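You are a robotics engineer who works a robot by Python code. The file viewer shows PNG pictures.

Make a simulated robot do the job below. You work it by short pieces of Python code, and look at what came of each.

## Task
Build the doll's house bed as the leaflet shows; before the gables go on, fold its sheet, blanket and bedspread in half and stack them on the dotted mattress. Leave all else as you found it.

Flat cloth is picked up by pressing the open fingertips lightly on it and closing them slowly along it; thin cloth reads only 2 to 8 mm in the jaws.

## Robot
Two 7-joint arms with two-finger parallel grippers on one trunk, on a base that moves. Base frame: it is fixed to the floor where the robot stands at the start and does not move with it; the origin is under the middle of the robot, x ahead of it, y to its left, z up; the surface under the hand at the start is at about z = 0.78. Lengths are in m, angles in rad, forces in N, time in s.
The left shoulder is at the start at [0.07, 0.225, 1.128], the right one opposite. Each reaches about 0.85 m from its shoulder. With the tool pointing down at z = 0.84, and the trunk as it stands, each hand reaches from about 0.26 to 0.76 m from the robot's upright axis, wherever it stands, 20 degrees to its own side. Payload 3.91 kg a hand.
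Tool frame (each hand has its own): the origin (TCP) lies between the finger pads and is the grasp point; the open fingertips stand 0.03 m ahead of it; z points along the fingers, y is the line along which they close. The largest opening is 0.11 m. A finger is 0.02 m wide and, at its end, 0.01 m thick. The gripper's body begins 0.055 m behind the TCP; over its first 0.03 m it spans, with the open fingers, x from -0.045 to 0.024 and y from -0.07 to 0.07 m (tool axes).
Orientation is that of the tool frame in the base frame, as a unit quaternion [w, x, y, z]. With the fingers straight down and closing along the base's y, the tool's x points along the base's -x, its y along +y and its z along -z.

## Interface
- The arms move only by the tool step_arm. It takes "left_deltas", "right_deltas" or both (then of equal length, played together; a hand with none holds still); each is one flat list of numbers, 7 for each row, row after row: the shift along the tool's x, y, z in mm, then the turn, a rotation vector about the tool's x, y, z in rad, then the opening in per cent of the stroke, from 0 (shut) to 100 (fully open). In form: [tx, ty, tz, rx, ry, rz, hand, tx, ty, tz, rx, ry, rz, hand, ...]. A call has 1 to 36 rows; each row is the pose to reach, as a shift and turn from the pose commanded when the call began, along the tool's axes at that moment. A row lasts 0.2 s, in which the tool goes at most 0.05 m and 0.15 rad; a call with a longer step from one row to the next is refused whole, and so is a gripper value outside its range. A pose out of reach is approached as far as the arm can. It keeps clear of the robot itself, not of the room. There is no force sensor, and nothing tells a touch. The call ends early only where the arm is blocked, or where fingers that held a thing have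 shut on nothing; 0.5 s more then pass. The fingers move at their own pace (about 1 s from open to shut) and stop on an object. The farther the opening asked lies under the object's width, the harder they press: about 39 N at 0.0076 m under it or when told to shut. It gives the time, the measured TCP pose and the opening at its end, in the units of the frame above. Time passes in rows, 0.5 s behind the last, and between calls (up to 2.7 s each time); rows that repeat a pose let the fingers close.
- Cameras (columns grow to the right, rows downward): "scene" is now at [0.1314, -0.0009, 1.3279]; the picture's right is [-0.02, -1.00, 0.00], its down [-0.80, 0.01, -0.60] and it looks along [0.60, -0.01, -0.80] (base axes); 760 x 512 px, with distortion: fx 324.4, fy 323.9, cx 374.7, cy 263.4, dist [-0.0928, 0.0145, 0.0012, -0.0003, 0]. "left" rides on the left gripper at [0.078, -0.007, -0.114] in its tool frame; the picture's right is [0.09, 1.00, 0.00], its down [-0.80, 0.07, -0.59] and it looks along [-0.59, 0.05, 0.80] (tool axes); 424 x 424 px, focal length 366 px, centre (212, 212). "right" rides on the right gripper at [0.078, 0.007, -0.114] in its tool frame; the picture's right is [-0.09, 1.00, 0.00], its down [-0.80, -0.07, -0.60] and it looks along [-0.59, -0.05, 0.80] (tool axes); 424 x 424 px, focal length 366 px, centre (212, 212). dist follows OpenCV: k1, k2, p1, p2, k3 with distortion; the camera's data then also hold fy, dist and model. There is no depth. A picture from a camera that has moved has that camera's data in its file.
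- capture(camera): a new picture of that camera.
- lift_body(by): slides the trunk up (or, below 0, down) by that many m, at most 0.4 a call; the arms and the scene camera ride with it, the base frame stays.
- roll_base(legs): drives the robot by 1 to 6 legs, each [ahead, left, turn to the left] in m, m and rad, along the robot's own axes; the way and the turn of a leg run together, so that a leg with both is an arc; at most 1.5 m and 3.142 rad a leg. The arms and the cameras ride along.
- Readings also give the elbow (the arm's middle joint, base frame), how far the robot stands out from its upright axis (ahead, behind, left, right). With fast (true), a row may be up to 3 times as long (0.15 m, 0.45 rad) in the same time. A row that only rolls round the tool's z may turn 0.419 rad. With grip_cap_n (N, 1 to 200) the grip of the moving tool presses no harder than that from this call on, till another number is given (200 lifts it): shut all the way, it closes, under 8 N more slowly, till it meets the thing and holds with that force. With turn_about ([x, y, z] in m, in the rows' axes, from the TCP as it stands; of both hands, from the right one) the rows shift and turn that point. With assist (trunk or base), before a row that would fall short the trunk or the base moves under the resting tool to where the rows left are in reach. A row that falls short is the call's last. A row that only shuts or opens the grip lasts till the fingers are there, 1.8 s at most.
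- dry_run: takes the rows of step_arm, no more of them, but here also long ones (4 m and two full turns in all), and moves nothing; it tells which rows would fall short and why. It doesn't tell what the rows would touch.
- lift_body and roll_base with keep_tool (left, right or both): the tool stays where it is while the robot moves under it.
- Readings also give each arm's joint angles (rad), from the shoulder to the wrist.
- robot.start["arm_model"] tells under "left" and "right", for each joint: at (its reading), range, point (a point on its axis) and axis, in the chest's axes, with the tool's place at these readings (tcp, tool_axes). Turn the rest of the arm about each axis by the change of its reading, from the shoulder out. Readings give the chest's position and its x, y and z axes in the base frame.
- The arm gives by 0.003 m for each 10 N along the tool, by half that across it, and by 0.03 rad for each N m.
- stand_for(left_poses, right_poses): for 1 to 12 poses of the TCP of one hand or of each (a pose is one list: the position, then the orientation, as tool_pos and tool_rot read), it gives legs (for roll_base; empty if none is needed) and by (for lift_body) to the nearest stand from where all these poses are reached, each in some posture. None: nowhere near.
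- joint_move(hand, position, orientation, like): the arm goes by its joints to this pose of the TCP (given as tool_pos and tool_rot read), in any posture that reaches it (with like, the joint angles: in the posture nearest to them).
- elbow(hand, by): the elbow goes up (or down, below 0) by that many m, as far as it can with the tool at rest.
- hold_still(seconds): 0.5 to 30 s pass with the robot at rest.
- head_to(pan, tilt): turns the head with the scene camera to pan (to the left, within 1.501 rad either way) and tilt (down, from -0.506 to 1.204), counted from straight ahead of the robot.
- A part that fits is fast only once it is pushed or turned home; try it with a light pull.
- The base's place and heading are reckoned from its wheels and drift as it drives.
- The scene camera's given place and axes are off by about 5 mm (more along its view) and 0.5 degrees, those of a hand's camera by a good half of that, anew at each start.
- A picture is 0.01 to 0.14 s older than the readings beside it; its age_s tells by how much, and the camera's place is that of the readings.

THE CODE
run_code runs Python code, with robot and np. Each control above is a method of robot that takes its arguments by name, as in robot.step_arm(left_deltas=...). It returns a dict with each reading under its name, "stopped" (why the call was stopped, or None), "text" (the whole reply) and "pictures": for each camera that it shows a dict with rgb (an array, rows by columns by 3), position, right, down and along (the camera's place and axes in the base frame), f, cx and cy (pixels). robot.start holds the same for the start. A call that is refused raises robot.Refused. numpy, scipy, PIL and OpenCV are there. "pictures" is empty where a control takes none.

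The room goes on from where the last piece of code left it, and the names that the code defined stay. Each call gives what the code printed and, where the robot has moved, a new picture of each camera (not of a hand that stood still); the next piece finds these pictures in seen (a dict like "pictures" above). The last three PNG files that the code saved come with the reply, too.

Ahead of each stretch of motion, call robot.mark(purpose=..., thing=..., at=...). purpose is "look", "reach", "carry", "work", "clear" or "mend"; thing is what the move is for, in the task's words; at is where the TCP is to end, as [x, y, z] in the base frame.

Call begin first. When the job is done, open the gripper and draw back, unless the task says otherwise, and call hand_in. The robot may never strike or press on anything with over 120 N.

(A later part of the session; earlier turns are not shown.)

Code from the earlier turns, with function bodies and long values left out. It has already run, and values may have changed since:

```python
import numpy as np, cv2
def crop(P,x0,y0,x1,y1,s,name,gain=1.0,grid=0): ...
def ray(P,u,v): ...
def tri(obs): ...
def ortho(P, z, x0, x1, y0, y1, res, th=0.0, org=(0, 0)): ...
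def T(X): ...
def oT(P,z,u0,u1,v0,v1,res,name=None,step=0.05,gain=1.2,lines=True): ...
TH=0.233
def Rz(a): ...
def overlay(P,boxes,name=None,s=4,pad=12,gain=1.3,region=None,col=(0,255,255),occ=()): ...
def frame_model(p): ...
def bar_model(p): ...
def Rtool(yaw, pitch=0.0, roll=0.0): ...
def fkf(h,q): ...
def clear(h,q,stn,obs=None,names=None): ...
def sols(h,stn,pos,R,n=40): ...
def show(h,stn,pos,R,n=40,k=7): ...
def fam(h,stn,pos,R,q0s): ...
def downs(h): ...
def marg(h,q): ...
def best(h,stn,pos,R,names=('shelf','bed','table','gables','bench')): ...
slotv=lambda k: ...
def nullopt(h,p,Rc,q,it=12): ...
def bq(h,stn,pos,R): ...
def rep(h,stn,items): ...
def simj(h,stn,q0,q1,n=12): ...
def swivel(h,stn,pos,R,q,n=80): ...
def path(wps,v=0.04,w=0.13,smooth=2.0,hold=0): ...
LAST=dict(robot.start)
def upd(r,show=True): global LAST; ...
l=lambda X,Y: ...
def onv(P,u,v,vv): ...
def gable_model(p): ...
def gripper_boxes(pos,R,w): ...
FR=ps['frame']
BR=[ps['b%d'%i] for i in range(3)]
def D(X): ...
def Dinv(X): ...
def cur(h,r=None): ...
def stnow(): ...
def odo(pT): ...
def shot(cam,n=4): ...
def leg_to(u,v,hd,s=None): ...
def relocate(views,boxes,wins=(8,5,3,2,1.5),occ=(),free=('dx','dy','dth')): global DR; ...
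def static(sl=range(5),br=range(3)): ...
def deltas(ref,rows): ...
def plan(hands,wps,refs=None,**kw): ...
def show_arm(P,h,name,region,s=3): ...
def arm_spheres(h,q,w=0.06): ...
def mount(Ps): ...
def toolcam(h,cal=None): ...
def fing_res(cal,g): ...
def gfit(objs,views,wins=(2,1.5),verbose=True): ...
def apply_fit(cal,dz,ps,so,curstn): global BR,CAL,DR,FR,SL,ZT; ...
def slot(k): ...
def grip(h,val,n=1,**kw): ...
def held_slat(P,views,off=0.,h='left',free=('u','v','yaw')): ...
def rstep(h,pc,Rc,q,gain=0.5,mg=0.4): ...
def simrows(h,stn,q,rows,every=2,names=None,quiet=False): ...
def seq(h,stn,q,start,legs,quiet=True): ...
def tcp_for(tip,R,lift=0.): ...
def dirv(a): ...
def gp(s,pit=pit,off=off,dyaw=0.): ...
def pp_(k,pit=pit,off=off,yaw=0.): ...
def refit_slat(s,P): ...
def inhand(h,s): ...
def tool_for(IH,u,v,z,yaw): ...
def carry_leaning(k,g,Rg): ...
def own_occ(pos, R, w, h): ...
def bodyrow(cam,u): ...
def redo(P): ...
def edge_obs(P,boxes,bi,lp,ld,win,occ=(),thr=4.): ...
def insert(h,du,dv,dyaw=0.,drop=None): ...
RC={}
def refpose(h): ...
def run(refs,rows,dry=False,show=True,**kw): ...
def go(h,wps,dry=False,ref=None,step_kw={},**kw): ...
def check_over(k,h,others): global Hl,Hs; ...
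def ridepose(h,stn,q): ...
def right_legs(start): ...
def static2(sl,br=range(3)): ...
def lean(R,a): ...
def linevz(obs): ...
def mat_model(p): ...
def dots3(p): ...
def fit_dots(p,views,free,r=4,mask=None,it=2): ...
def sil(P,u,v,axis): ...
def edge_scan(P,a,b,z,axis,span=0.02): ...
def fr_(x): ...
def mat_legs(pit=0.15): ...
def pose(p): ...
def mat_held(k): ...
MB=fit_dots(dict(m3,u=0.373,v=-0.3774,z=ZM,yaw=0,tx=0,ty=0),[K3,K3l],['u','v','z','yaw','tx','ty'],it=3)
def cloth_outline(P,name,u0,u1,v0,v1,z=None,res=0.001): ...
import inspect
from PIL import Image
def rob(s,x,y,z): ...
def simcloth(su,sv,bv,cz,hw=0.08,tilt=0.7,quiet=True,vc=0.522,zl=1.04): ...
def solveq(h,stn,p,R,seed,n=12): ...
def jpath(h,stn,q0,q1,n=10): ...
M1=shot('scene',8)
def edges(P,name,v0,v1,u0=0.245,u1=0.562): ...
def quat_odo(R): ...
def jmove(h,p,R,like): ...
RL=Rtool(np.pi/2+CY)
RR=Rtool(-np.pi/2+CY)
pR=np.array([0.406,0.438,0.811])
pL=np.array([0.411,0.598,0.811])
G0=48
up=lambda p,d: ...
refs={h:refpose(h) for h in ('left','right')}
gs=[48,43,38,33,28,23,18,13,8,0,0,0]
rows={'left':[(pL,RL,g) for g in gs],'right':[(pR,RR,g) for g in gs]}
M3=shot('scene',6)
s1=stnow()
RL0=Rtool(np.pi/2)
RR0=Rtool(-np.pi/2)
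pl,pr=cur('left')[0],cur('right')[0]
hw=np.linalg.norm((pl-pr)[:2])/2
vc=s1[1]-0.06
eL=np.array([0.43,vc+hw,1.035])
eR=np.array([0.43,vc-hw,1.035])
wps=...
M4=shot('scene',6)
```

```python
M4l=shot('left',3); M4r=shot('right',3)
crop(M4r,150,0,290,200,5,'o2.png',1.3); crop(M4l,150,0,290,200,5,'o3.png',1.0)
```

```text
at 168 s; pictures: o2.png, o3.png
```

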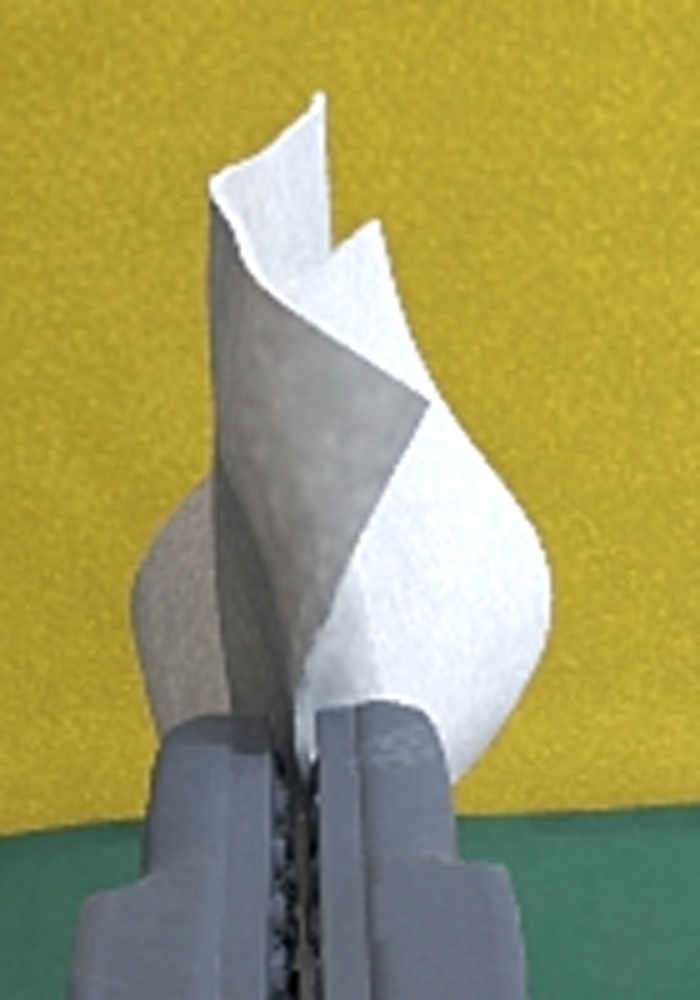

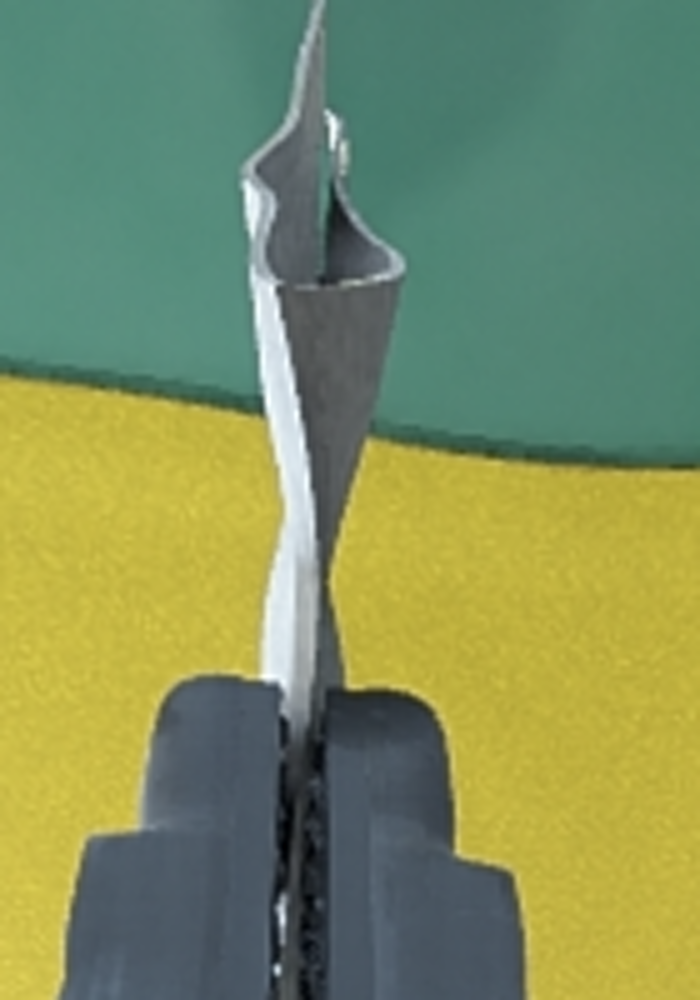

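```python
def cp(P,x0,y0,s,X,Y): return (P,x0+X/s-0.5,y0+Y/s-0.5)
for nm,a,b in (('far corner R',(849,668),(321,93)),('near corner R',(822,678),(376,219)),('fold end R',(909,516),(430,402))):
    X,e=tri([cp(M4,250,130,4,*a),cp(M4r,150,0,5,*b)]); print(nm,T(X).round(4),e)
for nm,a,b in (('fold end L',(349,519),(330,283)),('c1',(397,686),(330,112)),('c2',(364,668),(330,112))):
    X,e=tri([cp(M4,250,130,4,*a),cp(M4l,150,0,5,*b)]); print(nm,T(X).round(4),e)
def onu(P,x,y,u):
    o=T(np.array(P['position'])); r=Rz(-TH)@ray(P,x,y); return o+r*(u-o[0])/r[0]
for a in ((364,668),(397,686),(620,655),(740,698),(540,517),(760,497)): print(a,onu(*cp(M4,250,130,4,*a),0.43).round(4))
print(cur('left')[0],cur('right')[0])
```

```text
far corner R [0.4254 0.2105 0.8876] [array([-0., -0.]), array([ 0., -0.])]
near corner R [0.4193 0.2257 0.8884] [array([-0.1, -0.1]), array([ 0.2, -0.3])]
fold end R [0.4196 0.2117 1.0174] [array([0.4, 0.3]), array([-1.3,  1.9])]
fold end L [0.4286 0.4535 1.0087] [array([ 0.1, -0. ]), array([-0.2, -0.5])]
c1 [0.4297 0.4423 0.8685] [array([ 0.1, -0. ]), array([-0.1, -0.2])]
c2 [0.4269 0.4518 0.8951] [array([ 2.6, -1.3]), array([ -3.1, -10.1])]
(364, 668) [0.43   0.4581 0.8856]
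(397, 686) [0.43   0.4425 0.8678]
(620, 655) [0.43   0.328  0.8954]
(740, 698) [0.43   0.2609 0.8518]
(540, 517) [0.43   0.3705 1.0069]
(760, 497) [0.43   0.2759 1.0192]
[0.4304 0.4088 1.0324] [0.4321 0.2497 1.0329]
at 168 s; pictures: none, as the robot has not moved
```

```python
def laypath(vc,hw,ztop,ufin,L=0.122,extra=0.008,tilt=0.85,hend=0.013):
    """waypoints for both hands: fingertip curve (h above ztop, d toward the robot from the edge line)"""
    ue=ufin+L+extra
    C=[(0.140,-0.004,0.0),(0.118,0.012,0.08),(0.10,0.035,0.22),(0.07,0.072,0.5),(0.04,0.104,0.78),(0.022,0.121,0.94),(hend,L+extra,1.0)]
    out=[]
    for h_,d,f in C:
        w=[]
        for sg in (1,-1):
            R=lean(Rtool(sg*np.pi/2),tilt*f); tip=np.array([ue-d,vc+sg*hw,ztop+h_]); w.append((tip-R[:,2]*0.03,R,0))
        out.append(tuple(w)+({'v':0.016,'w':0.10},))
    return out
def simboth(stn,qs,starts,wps):
    res={}
    for k,h in enumerate(('left','right')):
        w1=[(*w[k],w[2]) if len(w)>2 else w[k] for w in wps]
        res[h]=seq(h,stn,qs[h],starts[h],[w1],True)
    return res
s1=stnow(); hw=0.0797
vcr=s1[1]-0.06
for su in (-0.06,-0.09):
    ua=0.45+(s1[0]-su)
    w0=[((np.array([ua,vcr+hw,1.055]),RL0,0),(np.array([ua,vcr-hw,1.055]),RR0,0))]
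    r=simboth(s1,{h:np.array(LAST[h+'_joint angles']) for h in('left','right')},{h:cur(h) for h in('left','right')},w0)
    s2=(su,-0.341,0,s1[3]); qs={h:r[h][0] for h in r}
    r=simboth(s2,qs,{h:ridepose(h,s2,qs[h]) for h in qs},laypath(-0.401,hw,0.850,0.319))
```

```text
n 3 end [ 2.15  0.11 -2.16  1.5  -1.1   0.61  1.36] maxe 0.000 elb [0.32 0.24 0.16] {'shelf': 0.136, 'leaf': 0.181, 'leaf2': 0.241}
  n 3 end [ 2.2   0.42 -2.23  1.67 -1.15  0.53  1.17] maxe 0.000 elb [ 0.3  -0.33  0.16] {'shelf': 0.102, 'leaf': 0.144, 'leaf2': 0.199}
  n 18 end [ 1.74 -0.4  -2.37  2.07 -1.47 -0.76  2.69] maxe 0.005 elb [0.34 0.09 0.03] {'bed': 0.051, 'table': 0.103, 'shelf': 0.142}
  n 18 end [ 1.35  0.67 -2.14  2.33 -1.12 -1.45  1.56] maxe 0.000 elb [ 0.3  -0.4  -0.06] {'bed': 0.052, 'table': 0.102, 'gables': 0.114}
  n 4 end [ 2.12  0.05 -2.2   1.35 -1.1   0.66  1.28] maxe 0.000 elb [0.33 0.22 0.15] {'shelf': 0.114, 'leaf': 0.159, 'leaf2': 0.216}
  n 4 end [ 2.16  0.36 -2.25  1.52 -1.15  0.57  1.1 ] maxe 0.000 elb [ 0.31 -0.32  0.15] {'shelf': 0.072, 'leaf': 0.115, 'leaf2': 0.169}
  n 18 end [ 1.7  -0.27 -2.34  2.02 -1.44 -0.84  2.51] maxe 0.000 elb [0.35 0.13 0.02] {'bed': 0.052, 'table': 0.102, 'shelf': 0.142}
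  n 18 end [ 1.57  0.58 -2.32  2.28 -0.92 -1.31  1.52] maxe 0.000 elb [ 0.33 -0.38 -0.01] {'bed': 0.052, 'table': 0.102, 'gables': 0.114}
at 168 s; pictures: none, as the robot has not moved
```

```python
a=oT(M1,0.0,-0.6,0.6,-1.5,0.0,0.0015,'o1.png',step=0.1)
for su,bv in ((-0.09,-0.39),(-0.10,-0.39)):
    vcr=s1[1]+(-0.401-bv); ua=0.45+(s1[0]-su)
    w0=[((np.array([ua,vcr+hw,1.055]),RL0,0),(np.array([ua,vcr-hw,1.055]),RR0,0))]
    r=simboth(s1,{h:np.array(LAST[h+'_joint angles']) for h in('left','right')},{h:cur(h) for h in('left','right')},w0)
    s2=(su,bv,0,s1[3]); qs={h:r[h][0] for h in r}
    r=simboth(s2,qs,{h:ridepose(h,s2,qs[h]) for h in qs},laypath(-0.401,hw,0.850,0.319))
```

```text
n 4 end [ 2.14  0.19 -2.22  1.45 -1.11  0.62  1.22] maxe 0.000 elb [0.32 0.26 0.15] {'shelf': 0.15, 'leaf': 0.195, 'leaf2': 0.246}
  n 4 end [ 2.14  0.24 -2.22  1.47 -1.13  0.6   1.18] maxe 0.000 elb [ 0.32 -0.28  0.15] {'shelf': 0.072, 'leaf': 0.121, 'leaf2': 0.172}
  n 18 end [ 1.71 -0.15 -2.41  2.13 -1.43 -0.95  2.52] maxe 0.000 elb [0.36 0.17 0.03] {'bed': 0.052, 'table': 0.102, 'shelf': 0.142}
  n 18 end [ 1.69 -0.06 -2.42  2.17 -1.43 -1.01  2.49] maxe 0.000 elb [ 0.36 -0.19  0.02] {'bed': 0.052, 'table': 0.102, 'gables': 0.114}
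  n 5 end [ 2.13  0.16 -2.23  1.39 -1.12  0.64  1.19] maxe 0.000 elb [0.33 0.26 0.15] {'shelf': 0.147, 'leaf': 0.189, 'leaf2': 0.24}
  n 4 end [ 2.13  0.21 -2.23  1.42 -1.13  0.62  1.15] maxe 0.000 elb [ 0.32 -0.27  0.15] {'shelf': 0.062, 'leaf': 0.112, 'leaf2': 0.162}
  n 18 end [ 1.7  -0.08 -2.39  2.11 -1.39 -0.97  2.42] maxe 0.000 elb [0.36 0.19 0.02] {'bed': 0.052, 'table': 0.102, 'shelf': 0.142}
  n 18 end [ 1.64  0.07 -2.36  2.15 -1.42 -1.07  2.32] maxe 0.000 elb [ 0.37 -0.23  0.01] {'bed': 0.052, 'table': 0.102, 'gables': 0.114}
at 168 s; pictures: o1.png
```

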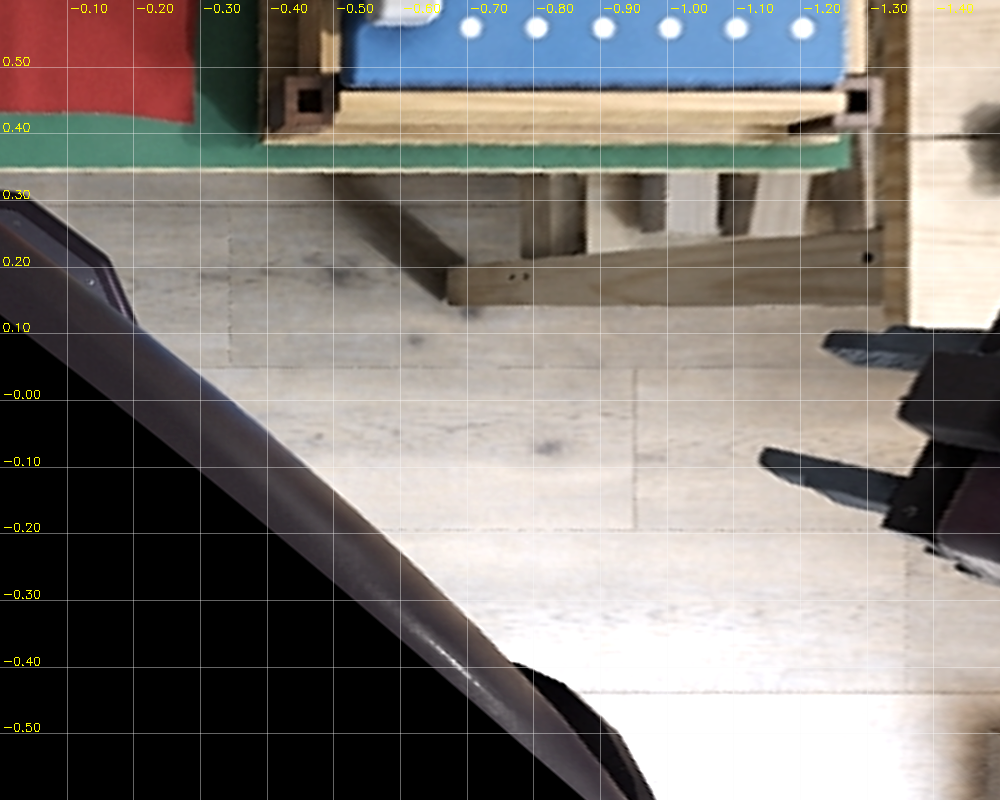

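```python
SB=(-0.10,-0.38,0.0)
vcr=s1[1]+(-0.401-SB[1]); ua=0.485
w0=[((np.array([ua,vcr+hw,1.055]),RL0,0),(np.array([ua,vcr-hw,1.055]),RR0,0),{'v':0.02})]
robot.mark(purpose='carry',thing='sheet',at=odo([0.30,-0.322,0.883]))
go(['left','right'],w0)
lg=leg_to(*SB); print(lg)
upd(robot.roll_base(legs=[lg])); RC.clear()
N1=shot('scene',6); N1l=shot('left',3); N1r=shot('right',3)
```

```text
left joints allow a turn about the tool's z of: [4.538, -1.92]
right joints allow a turn about the tool's z of: [1.92, -4.363]
left n 6 [0.4849 0.4468 1.0561] err mm [-0.1  0.4  1.1] mrad [-3.  0. -3.] w 0.0024 q [2.068, 0.199, -2.086, 1.396, -1.253, 0.545, 1.159] elb [0.277 0.655 1.378] {'shelf': 0.146, 'leaf': 0.186} cz 1.2443
right n 6 [0.4849 0.2873 1.0554] err mm [-0.1  0.2  0.4] mrad [-3.  0. -3.] w 0.0024 q [2.061, 0.311, -2.073, 1.447, -1.292, 0.497, 1.089] elb [0.271 0.087 1.373] {'shelf': 0.071, 'leaf': 0.117} cz 1.2443
[-0.041132475132704474, -0.7680886374338366, 0.0019546959982135793]
left [ 0.4463 -0.3137  1.0554] z [-0.    -0.003 -1.   ] x [-0.003  1.    -0.003] w 0.0024 q [2.066, 0.199, -2.086, 1.393, -1.251, 0.545, 1.157]
right [ 0.4463 -0.4728  1.0554] z [-0.    -0.003 -1.   ] x [ 0.003 -1.     0.003] w 0.0024 q [2.061, 0.311, -2.072, 1.449, -1.292, 0.497, 1.091]
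stn [-0.0969 -0.3748  0.0028  1.2443] t 173.8
at 175 s; pictures: scene, right, left
```

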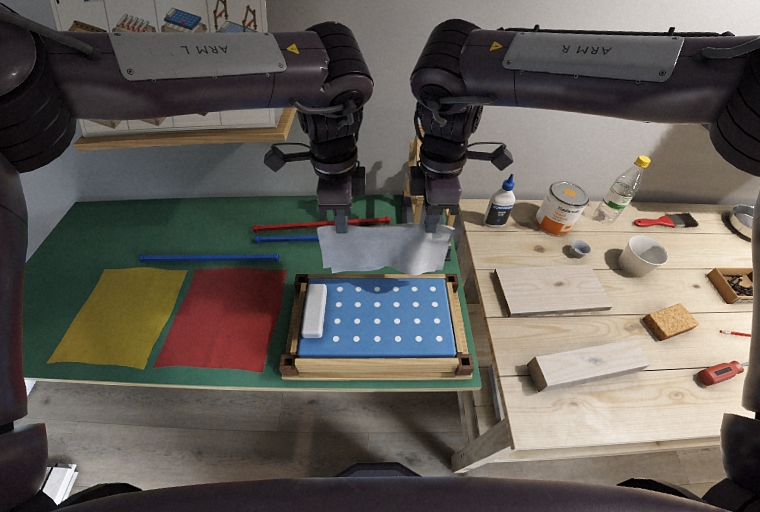

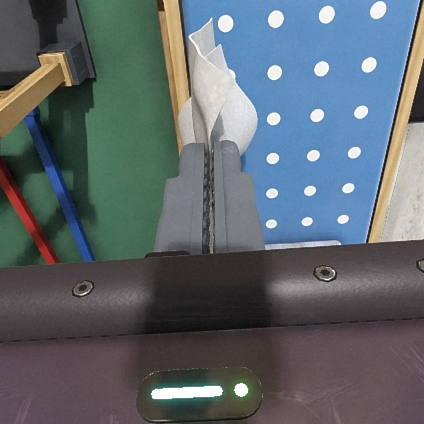

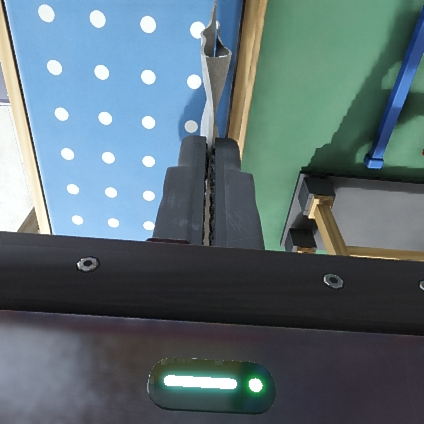

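```python
bx=frame_model(FR)+bar_model(BR[0])
N1,=relocate([N1],bx,wins=(12,8,5,3,2,1.5),occ=mat_model(MB))
N1l=redo(N1l); N1r=redo(N1r)
overlay(N1,bx+mat_model(MB),'o1.png',4,1.0,(250,200,510,410))
a=oT(N1,0.850,0.24,0.52,-0.60,-0.16,0.0004,'o2.png',step=0.025,gain=1.0)
print(cur('left')[0],cur('right')[0],stnow())
```

```text
{'dx': 0.0001, 'dy': 0.0011, 'dth': -0.0017} n [513] med 0.21
DR [-0.0002  0.0022  0.0036]
Traceback (most recent call last):
  File "code104", line 4, in <module>
    overlay(N1,bx+mat_model(MB),'o1.png',4,1.0,(250,200,510,410))
    ~~~~~~~^^^^^^^^^^^^^^^^^^^^^^^^^^^^^^^^^^^^^^^^^^^^^^^^^^^^^^
  File "code13", line 96, in overlay
    im=cv2.resize(np.clip(P['rgb'][y0:y1,x0:x1]*float(gain),0,255).astype(np.uint8),None,fx=s,fy=s,interpolation=cv2.INTER_CUBIC)
                                                ~~~~~^^^^^^
TypeError: float() argument must be a string or a real number, not 'tuple'
at 175 s; pictures: none, as the robot has not moved
```

```python
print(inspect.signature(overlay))
overlay(N1,bx+mat_model(MB),name='o1.png',s=4,gain=1.0,region=(250,200,510,410))
a=oT(N1,0.850,0.24,0.52,-0.60,-0.16,0.0004,'o2.png',step=0.025,gain=1.0)
print(cur('left')[0],cur('right')[0],stnow())
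```

```text
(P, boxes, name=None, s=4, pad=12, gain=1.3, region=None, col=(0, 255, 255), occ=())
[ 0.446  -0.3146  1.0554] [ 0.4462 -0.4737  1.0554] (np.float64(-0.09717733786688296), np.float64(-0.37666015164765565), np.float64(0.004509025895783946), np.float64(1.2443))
at 175 s; pictures: o1.png, o2.png
```

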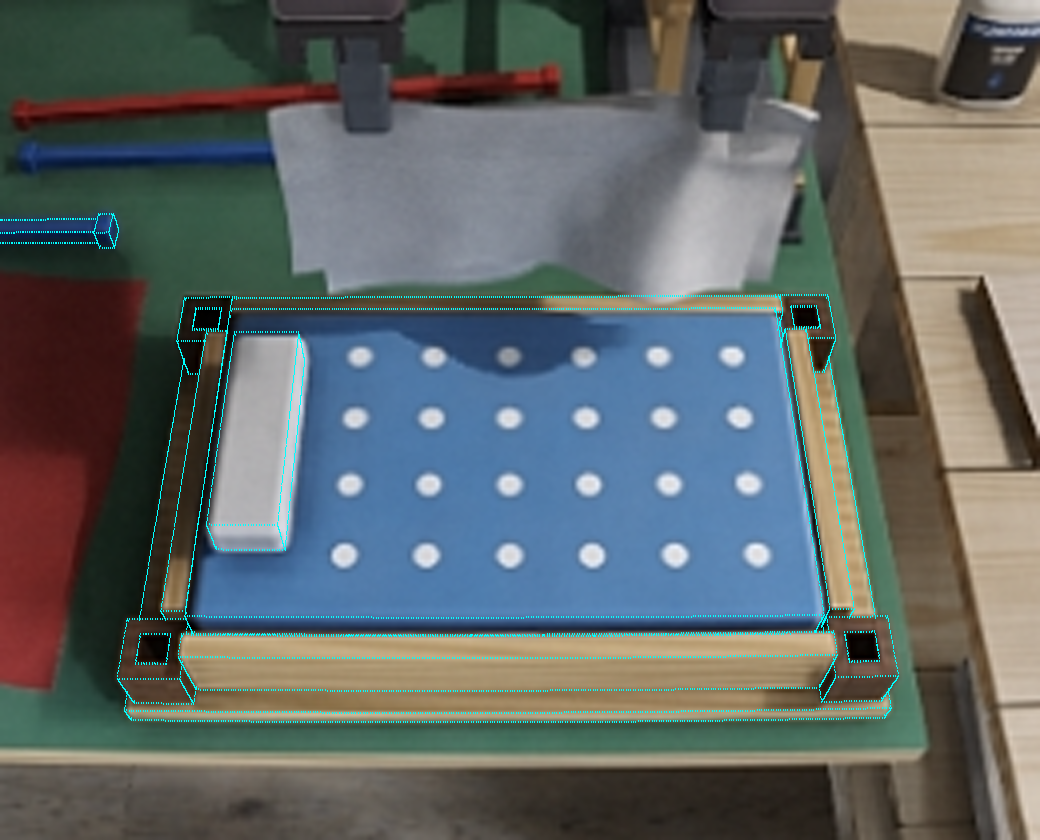

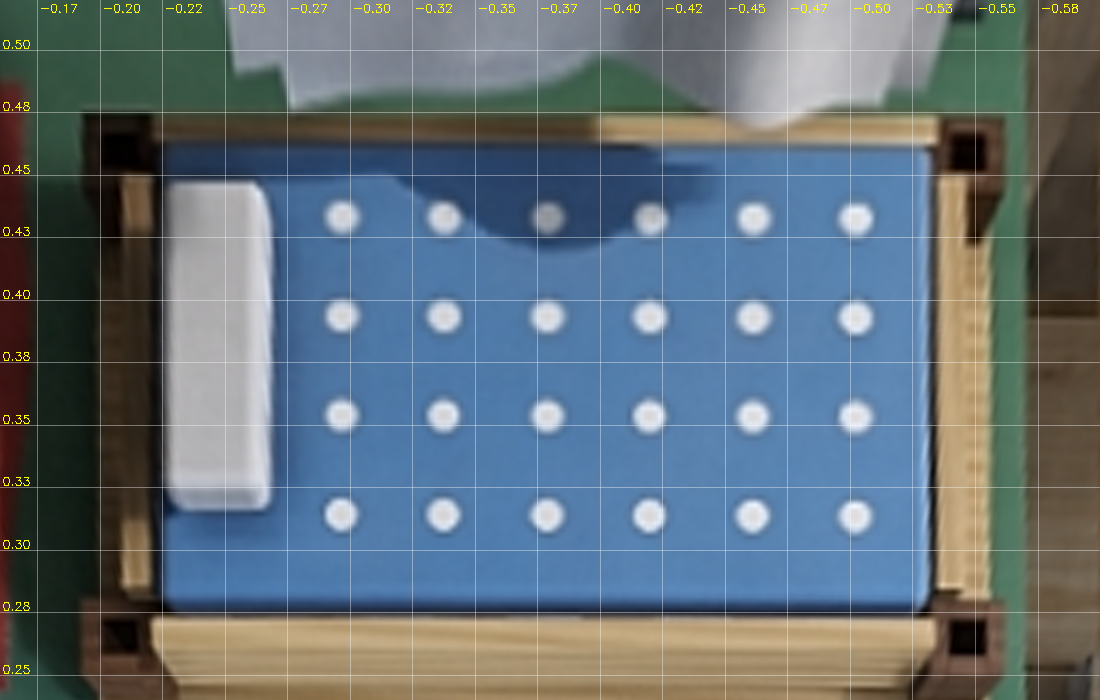

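```python
wps=laypath(-0.4035,hw,0.850,0.319)
print(go(['left','right'],wps,dry=True))
robot.mark(purpose='carry',thing='sheet',at=odo(wps[-1][0][0]))
go(['left','right'],wps)
N2=shot('scene',6)
a=oT(N2,0.852,0.22,0.52,-0.60,-0.16,0.0004,'o2.png',step=0.025,gain=1.0)
```

```text
right hand would fall short: row 17 (row 17: the arm would meet the other arm; short by 0.007 m and 0.035 rad; another posture of the arm reaches the last pose; with assist the robot looks for a place from which the rows are in reach)
right hand out of reach, approached as far as the arm can: row 17 (row 17: the arm would meet the other arm; short by 0.007 m and 0.035 rad)
left joints allow a turn about the tool's z of: [1.222, -0.698]
right joints allow a turn about the tool's z of: [5.061, 0.0]
left n 18 [ 0.3001 -0.3254  0.8858] err mm [ 3.6 -1.6  3. ] mrad [ 5. 12.  1.] w 0.0024 q [1.712, -0.113, -2.339, 2.093, -1.412, -0.916, 2.407] elb [ 0.265 -0.199  1.271] {'bed': 0.056, 'table': 0.108} cz 1.243
right n 18 [ 0.3048 -0.485   0.8901] err mm [ 8.3 -1.8  7.3] mrad [ 8. 43.  2.] w 0.0024 q [1.625, 0.33, -2.253, 2.213, -1.297, -1.117, 1.995] elb [ 0.261 -0.684  1.246] {'bed': 0.06, 'table': 0.115} cz 1.243
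at 179 s; pictures: scene, right, left, o2.png
```

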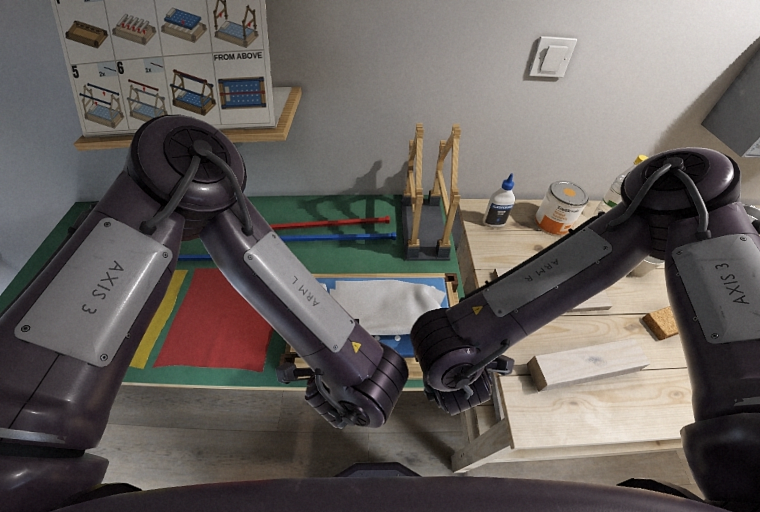

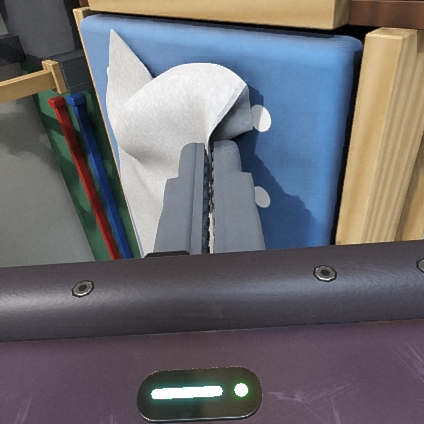

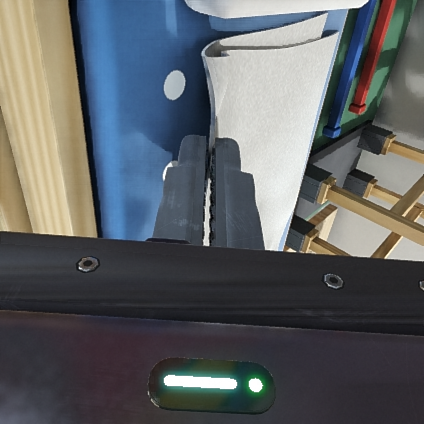

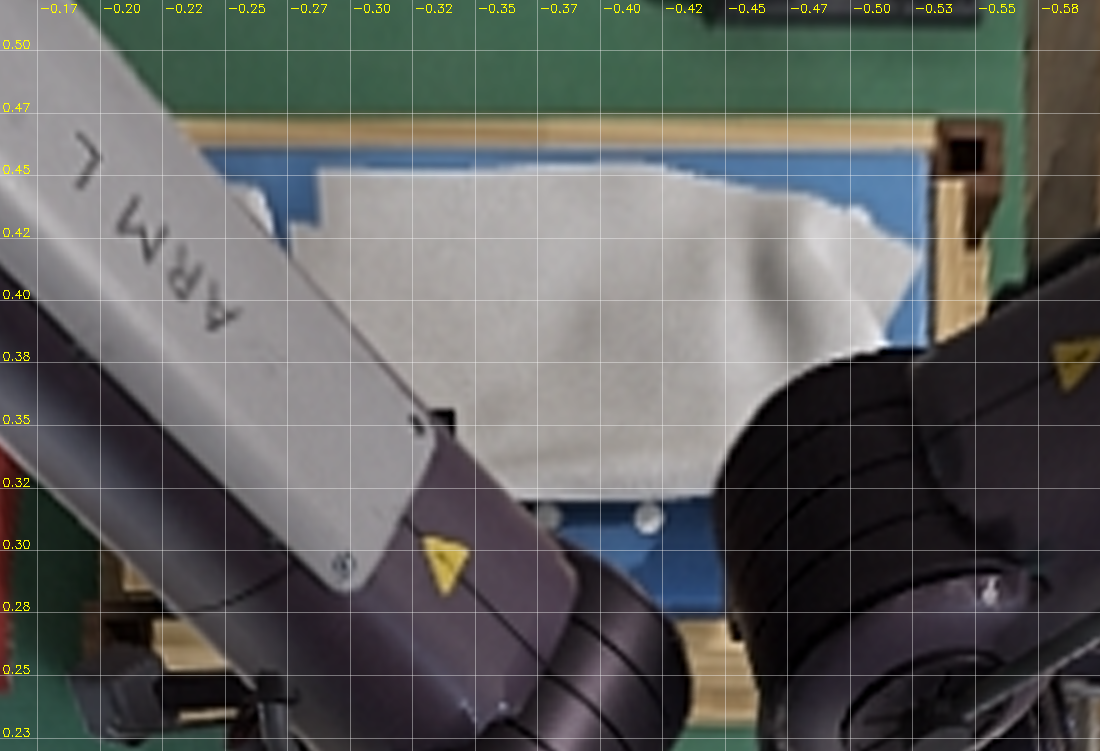

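```python
def both(tipu,vc,hw,z,tilt,g=0,pitch=0.,dy=0.,back=0.):
    w=[]
    for sg in (1,-1):
        R=lean(Rtool(sg*np.pi/2,pitch),tilt); tip=np.array([tipu,vc+sg*hw,z]); upv=np.array([np.cos(tilt),0,np.sin(tilt)])
        w.append((tip-R[:,2]*(0.03+back)+upv*dy,R,g))
    return tuple(w)
for tl in (0.75,0.68,0.6):
    wps=[both(0.314,-0.4045,hw+0.0005,0.8605,tl)+({'v':0.008,'w':0.05},),both(0.314,-0.4045,hw,0.8605,tl,18,dy=0.009)+({'t':3},),both(0.314,-0.4045,hw+0.004,0.8605,tl,18,dy=0.009,back=0.035)+({'v':0.015},)]
    print(tl,go(['left','right'],wps,dry=True))
```

```text
0.75 every row is in reach
0.68 every row is in reach
0.6 every row is in reach
at 179 s; pictures: scene
```

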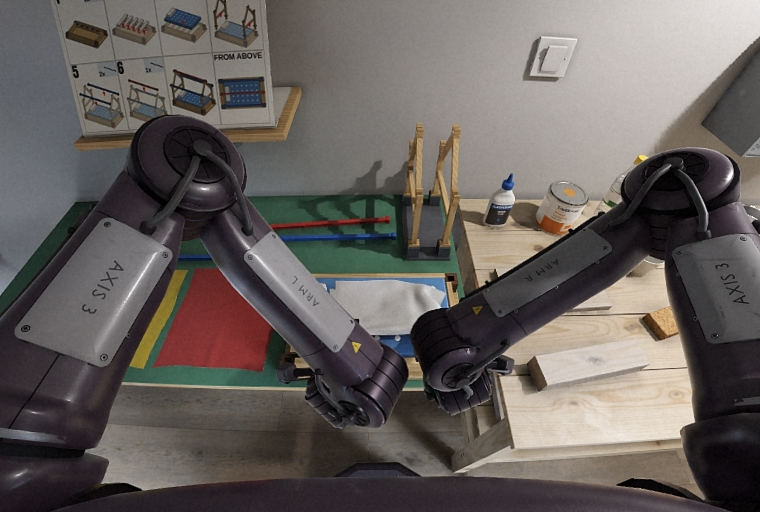

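```python
tl=0.75; VC=-0.4045
w1=[both(0.314,VC,hw+0.0005,0.8605,tl)+({'v':0.006,'w':0.04},)]
go(['left','right'],w1,smooth=1)
N3l=shot('left',2); N3r=shot('right',2)
w2=[both(0.314,VC,hw,0.8605,tl,18,dy=0.009)+({'t':2},),both(0.314,VC,hw+0.0005,0.8605,tl,20,dy=0.010)+({'t':1.5},),both(0.314,VC,hw+0.002,0.8605,tl,20,dy=0.010,back=0.035)+({'v':0.014},),
    ((np.array([0.33,VC+0.082,0.955]),RL0,G0),(np.array([0.33,VC-0.082,0.955]),RR0,G0),{'v':0.03})]
t=go(['left','right'],w2,dry=True); print(t)
assert t.startswith('every row')
robot.mark(purpose='clear',thing='sheet',at=odo(w2[-1][0][0]))
go(['left','right'],w2)
N4=shot('scene',6); N4l=shot('left',3); N4r=shot('right',3)
a=oT(N4,0.852,0.22,0.52,-0.60,-0.16,0.0004,'o2.png',step=0.025,gain=1.0)
Image.fromarray(np.hstack([N3l['rgb'],N3r['rgb']])).save('o1.png')
```

```text
left joints allow a turn about the tool's z of: [1.571, -0.873]
right joints allow a turn about the tool's z of: [5.236, -0.349]
left n 4 [ 0.2935 -0.3242  0.8825] err mm [-0.1  0.1  0. ] mrad [-4.  5. -1.] w 0.0024 q [1.744, -0.033, -2.313, 2.126, -1.281, -0.859, 2.251] elb [ 0.267 -0.176  1.281] {'bed': 0.062, 'table': 0.113} cz 1.2431
right n 4 [ 0.2932 -0.4841  0.883 ] err mm [-0.3  0.6  0.5] mrad [-2. -0. -3.] w 0.0024 q [1.609, 0.33, -2.239, 2.22, -1.307, -1.07, 1.993] elb [ 0.261 -0.684  1.242] {'bed': 0.063, 'table': 0.113} cz 1.2431
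every row is in reach
left joints allow a turn about the tool's z of: [4.712, -1.571]
right joints allow a turn about the tool's z of: [1.571, -4.538]
left n 14 [ 0.3298 -0.3228  0.9554] err mm [-0.2 -0.3  0.4] mrad [ 0.  0. -1.] w 0.0524 q [2.011, 0.286, -2.159, 1.883, -1.014, 0.264, 1.539] elb [ 0.238 -0.082  1.359] {'bed': 0.17, 'gables': 0.227} cz 1.2445
right n 14 [ 0.3299 -0.487   0.9554] err mm [-0.1 -0.5  0.4] mrad [-2. -1. -1.] w 0.0532 q [1.857, 0.546, -1.99, 1.941, -1.236, 0.127, 1.37] elb [ 0.229 -0.741  1.312] {'bed': 0.169, 'gables': 0.197} cz 1.2445
at 184 s; pictures: scene, right, left, o2.png, o1.png
```

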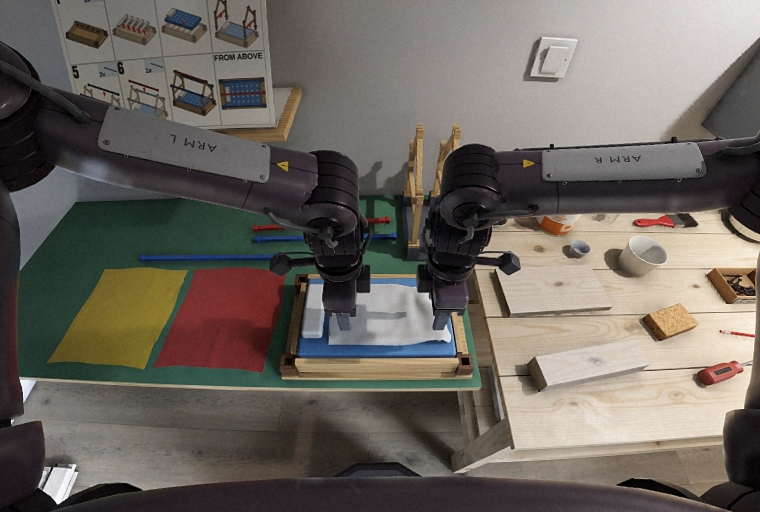

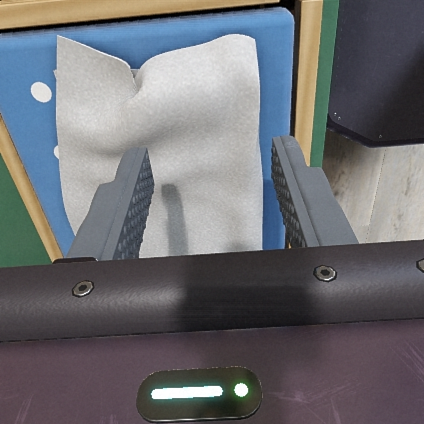

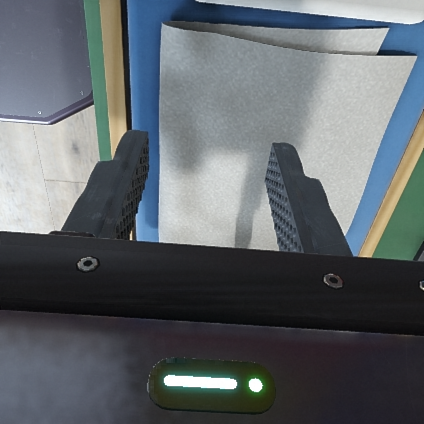

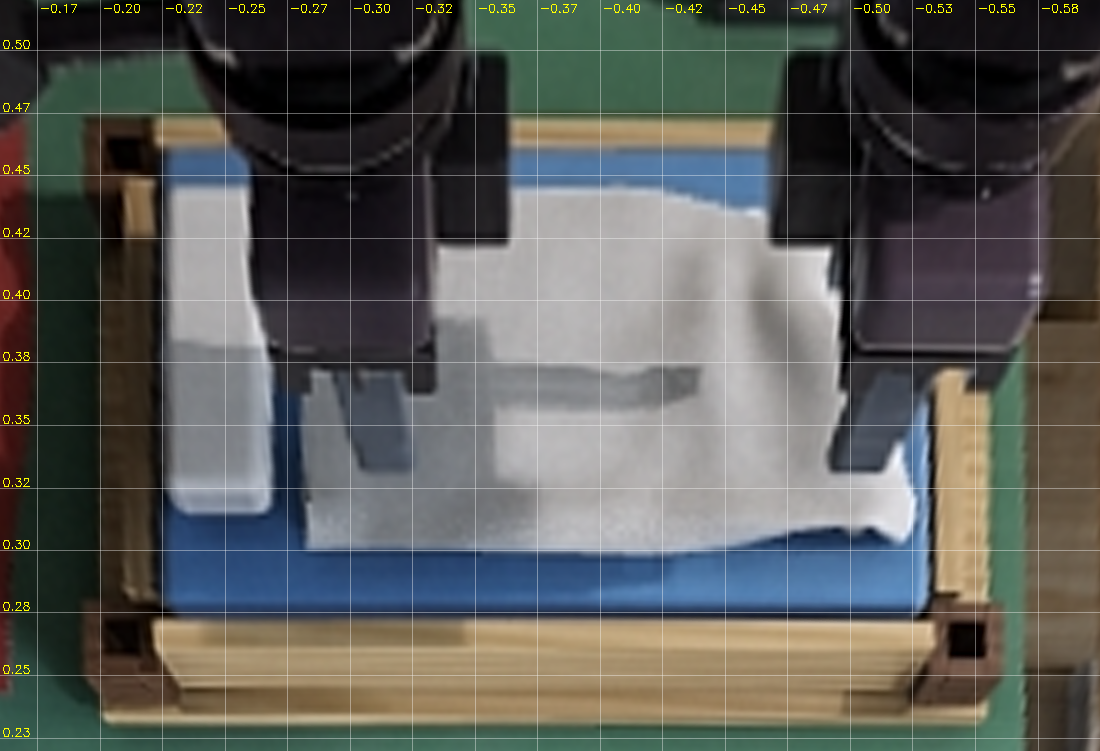

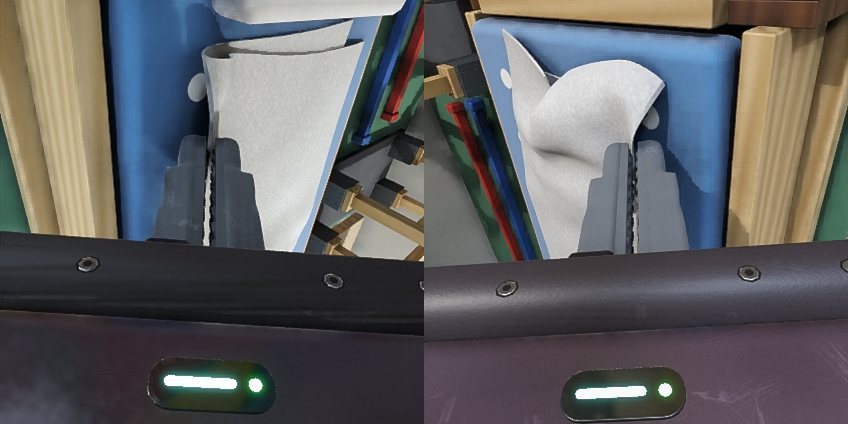

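```python
a=oT(N4r,0.853,0.27,0.48,-0.56,-0.36,0.00025,'o1.png',step=0.025,gain=1.0)
a=oT(N4l,0.853,0.27,0.48,-0.44,-0.24,0.00025,'o2.png',step=0.025,gain=1.0)
crop(N4r,30,10,290,200,4,'o3.png',1.0)
```

```text
at 184 s; pictures: o1.png, o2.png, o3.png
```

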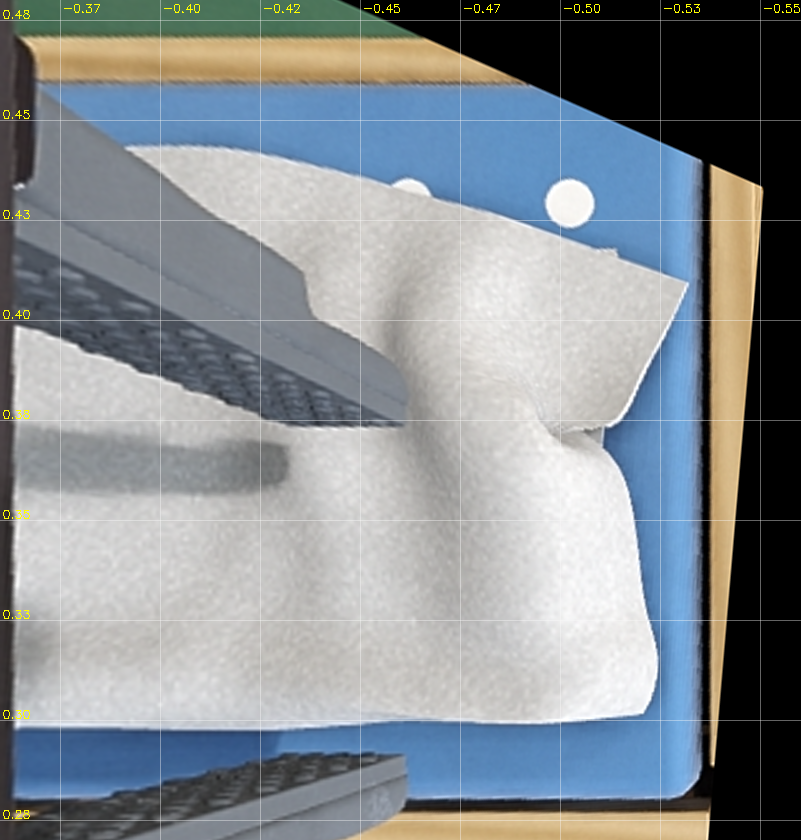

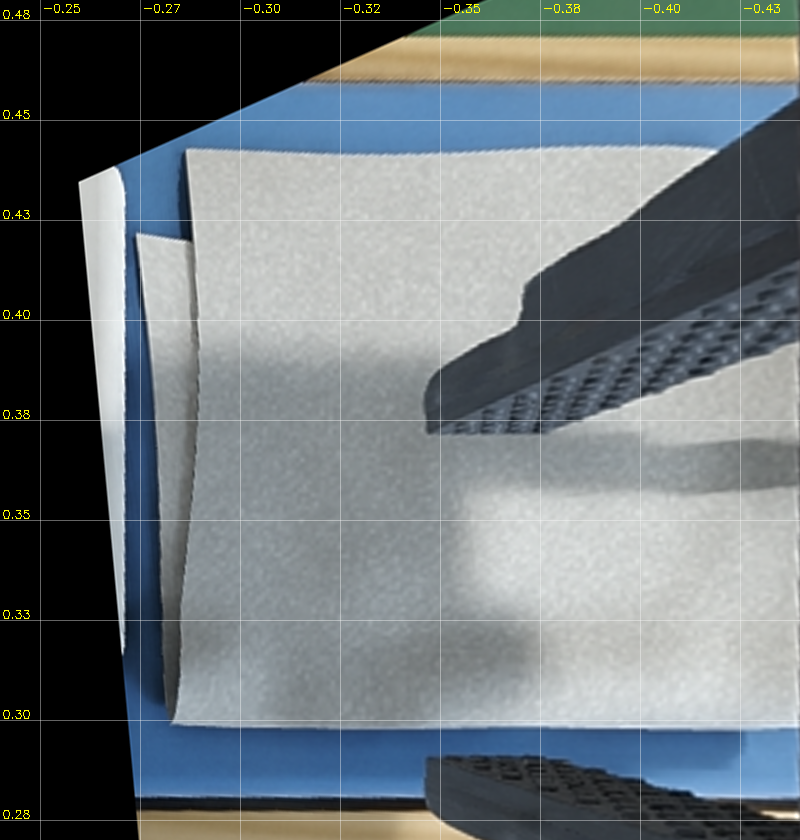

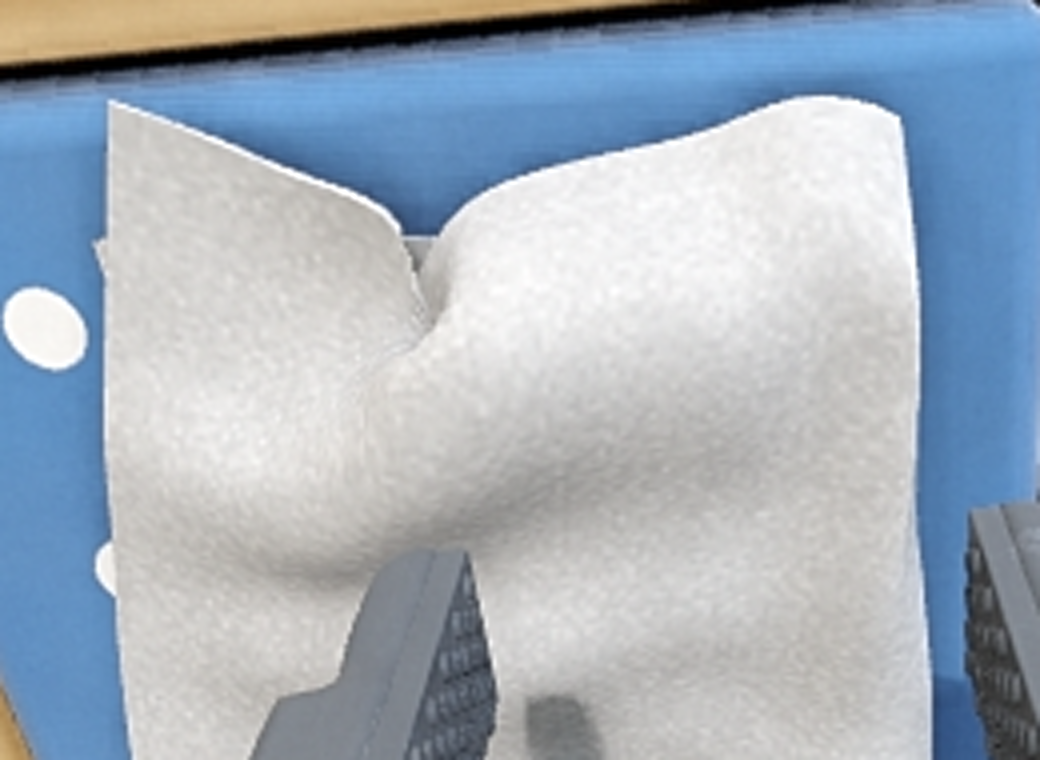

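```python
def sweep(Pa,Pb,u0,u1,v0,v1,zs,blur=3):
    out=[]
    for z in zs:
        a=ortho(Pa,z,u0,u1,v0,v1,0.001,TH).astype(np.float32).mean(2); b=ortho(Pb,z,u0,u1,v0,v1,0.001,TH).astype(np.float32).mean(2)
        a=cv2.GaussianBlur(a,(0,0),blur/2); b=cv2.GaussianBlur(b,(0,0),blur/2)
        out.append(round(float(np.corrcoef(a.ravel(),b.ravel())[0,1]),2))
    return out
zs=np.arange(0.85,0.89,0.003); print(zs.round(3))
print(sweep(N4,N4r,0.335,0.372,-0.492,-0.452,zs))
print(sweep(N4,N4r,0.35,0.372,-0.44,-0.41,zs))
print(sweep(N4,N4r,0.385,0.405,-0.49,-0.462,zs))
ims=[]
for z in (0.855,0.865,0.875):
    ims.append(np.vstack([oT(P_,z,0.28,0.46,-0.55,-0.39,0.0004,None,step=0.025,gain=1.0) for P_ in (N4,N4r)]))
im=np.hstack(ims).astype(float); Image.fromarray(np.clip((im-110)*2.2,0,255).astype(np.uint8)).save('o1.png')
```

```text
[0.85  0.853 0.856 0.859 0.862 0.865 0.868 0.871 0.874 0.877 0.88  0.883 0.886 0.889]
[-0.23, 0.01, 0.26, 0.49, 0.67, 0.75, 0.76, 0.73, 0.64, 0.49, 0.31, 0.14, 0.01, -0.07]
[0.43, 0.54, 0.72, 0.87, 0.84, 0.66, 0.44, 0.28, 0.16, 0.09, 0.02, -0.03, -0.05, -0.04]
[0.75, 0.82, 0.86, 0.9, 0.93, 0.93, 0.83, 0.6, 0.27, -0.11, -0.35, -0.43, -0.45, -0.44]
at 184 s; pictures: o1.png
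```

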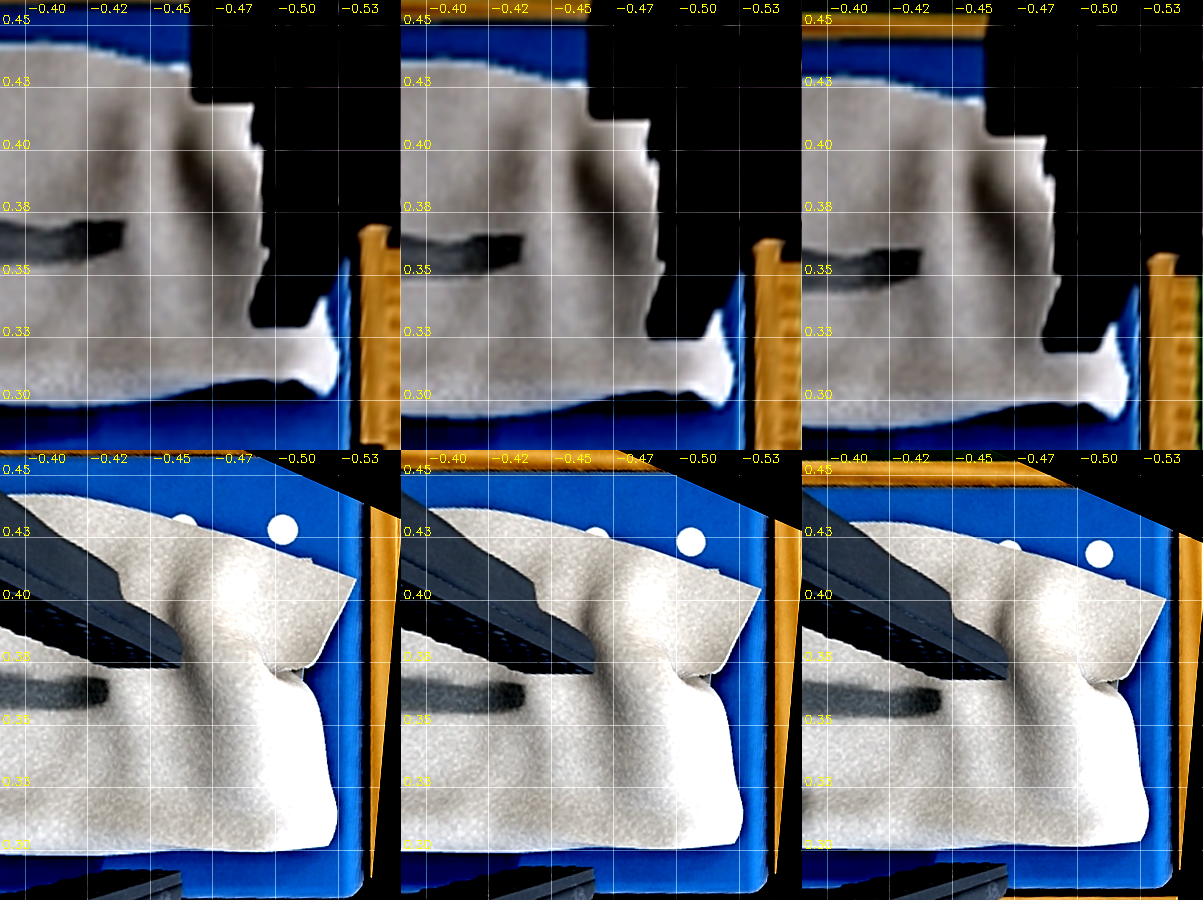

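```python
p0=np.array([0.397,-0.5245,0.8800])
wps=[(p0+[0,0,0.03],RR0,3),(p0+[0,0,0.006],RR0,3,{'v':0.015}),(p0,RR0,3,{'v':0.004})]
print(go('right',wps,dry=True))
robot.mark(purpose='mend',thing='sheet',at=odo(p0+[0.035,-0.003,0]))
go('right',wps)
N5r=shot('right',3); crop(N5r,100,20,340,240,4,'o3.png',1.0)
```

```text
every row is in reach
right joints allow a turn about the tool's z of: [2.094, -4.363]
right n 8 [ 0.3976 -0.5246  0.8821] err mm [ 0.6 -0.1  2.1] mrad [ 0.  0. -1.] w 0.0032 q [1.721, 0.506, -2.112, 1.614, -1.098, 0.108, 1.105] elb [ 0.242 -0.732  1.275] {'bed': 0.097, 'gables': 0.125} cz 1.2451
at 186 s; pictures: scene, right, o3.png
```

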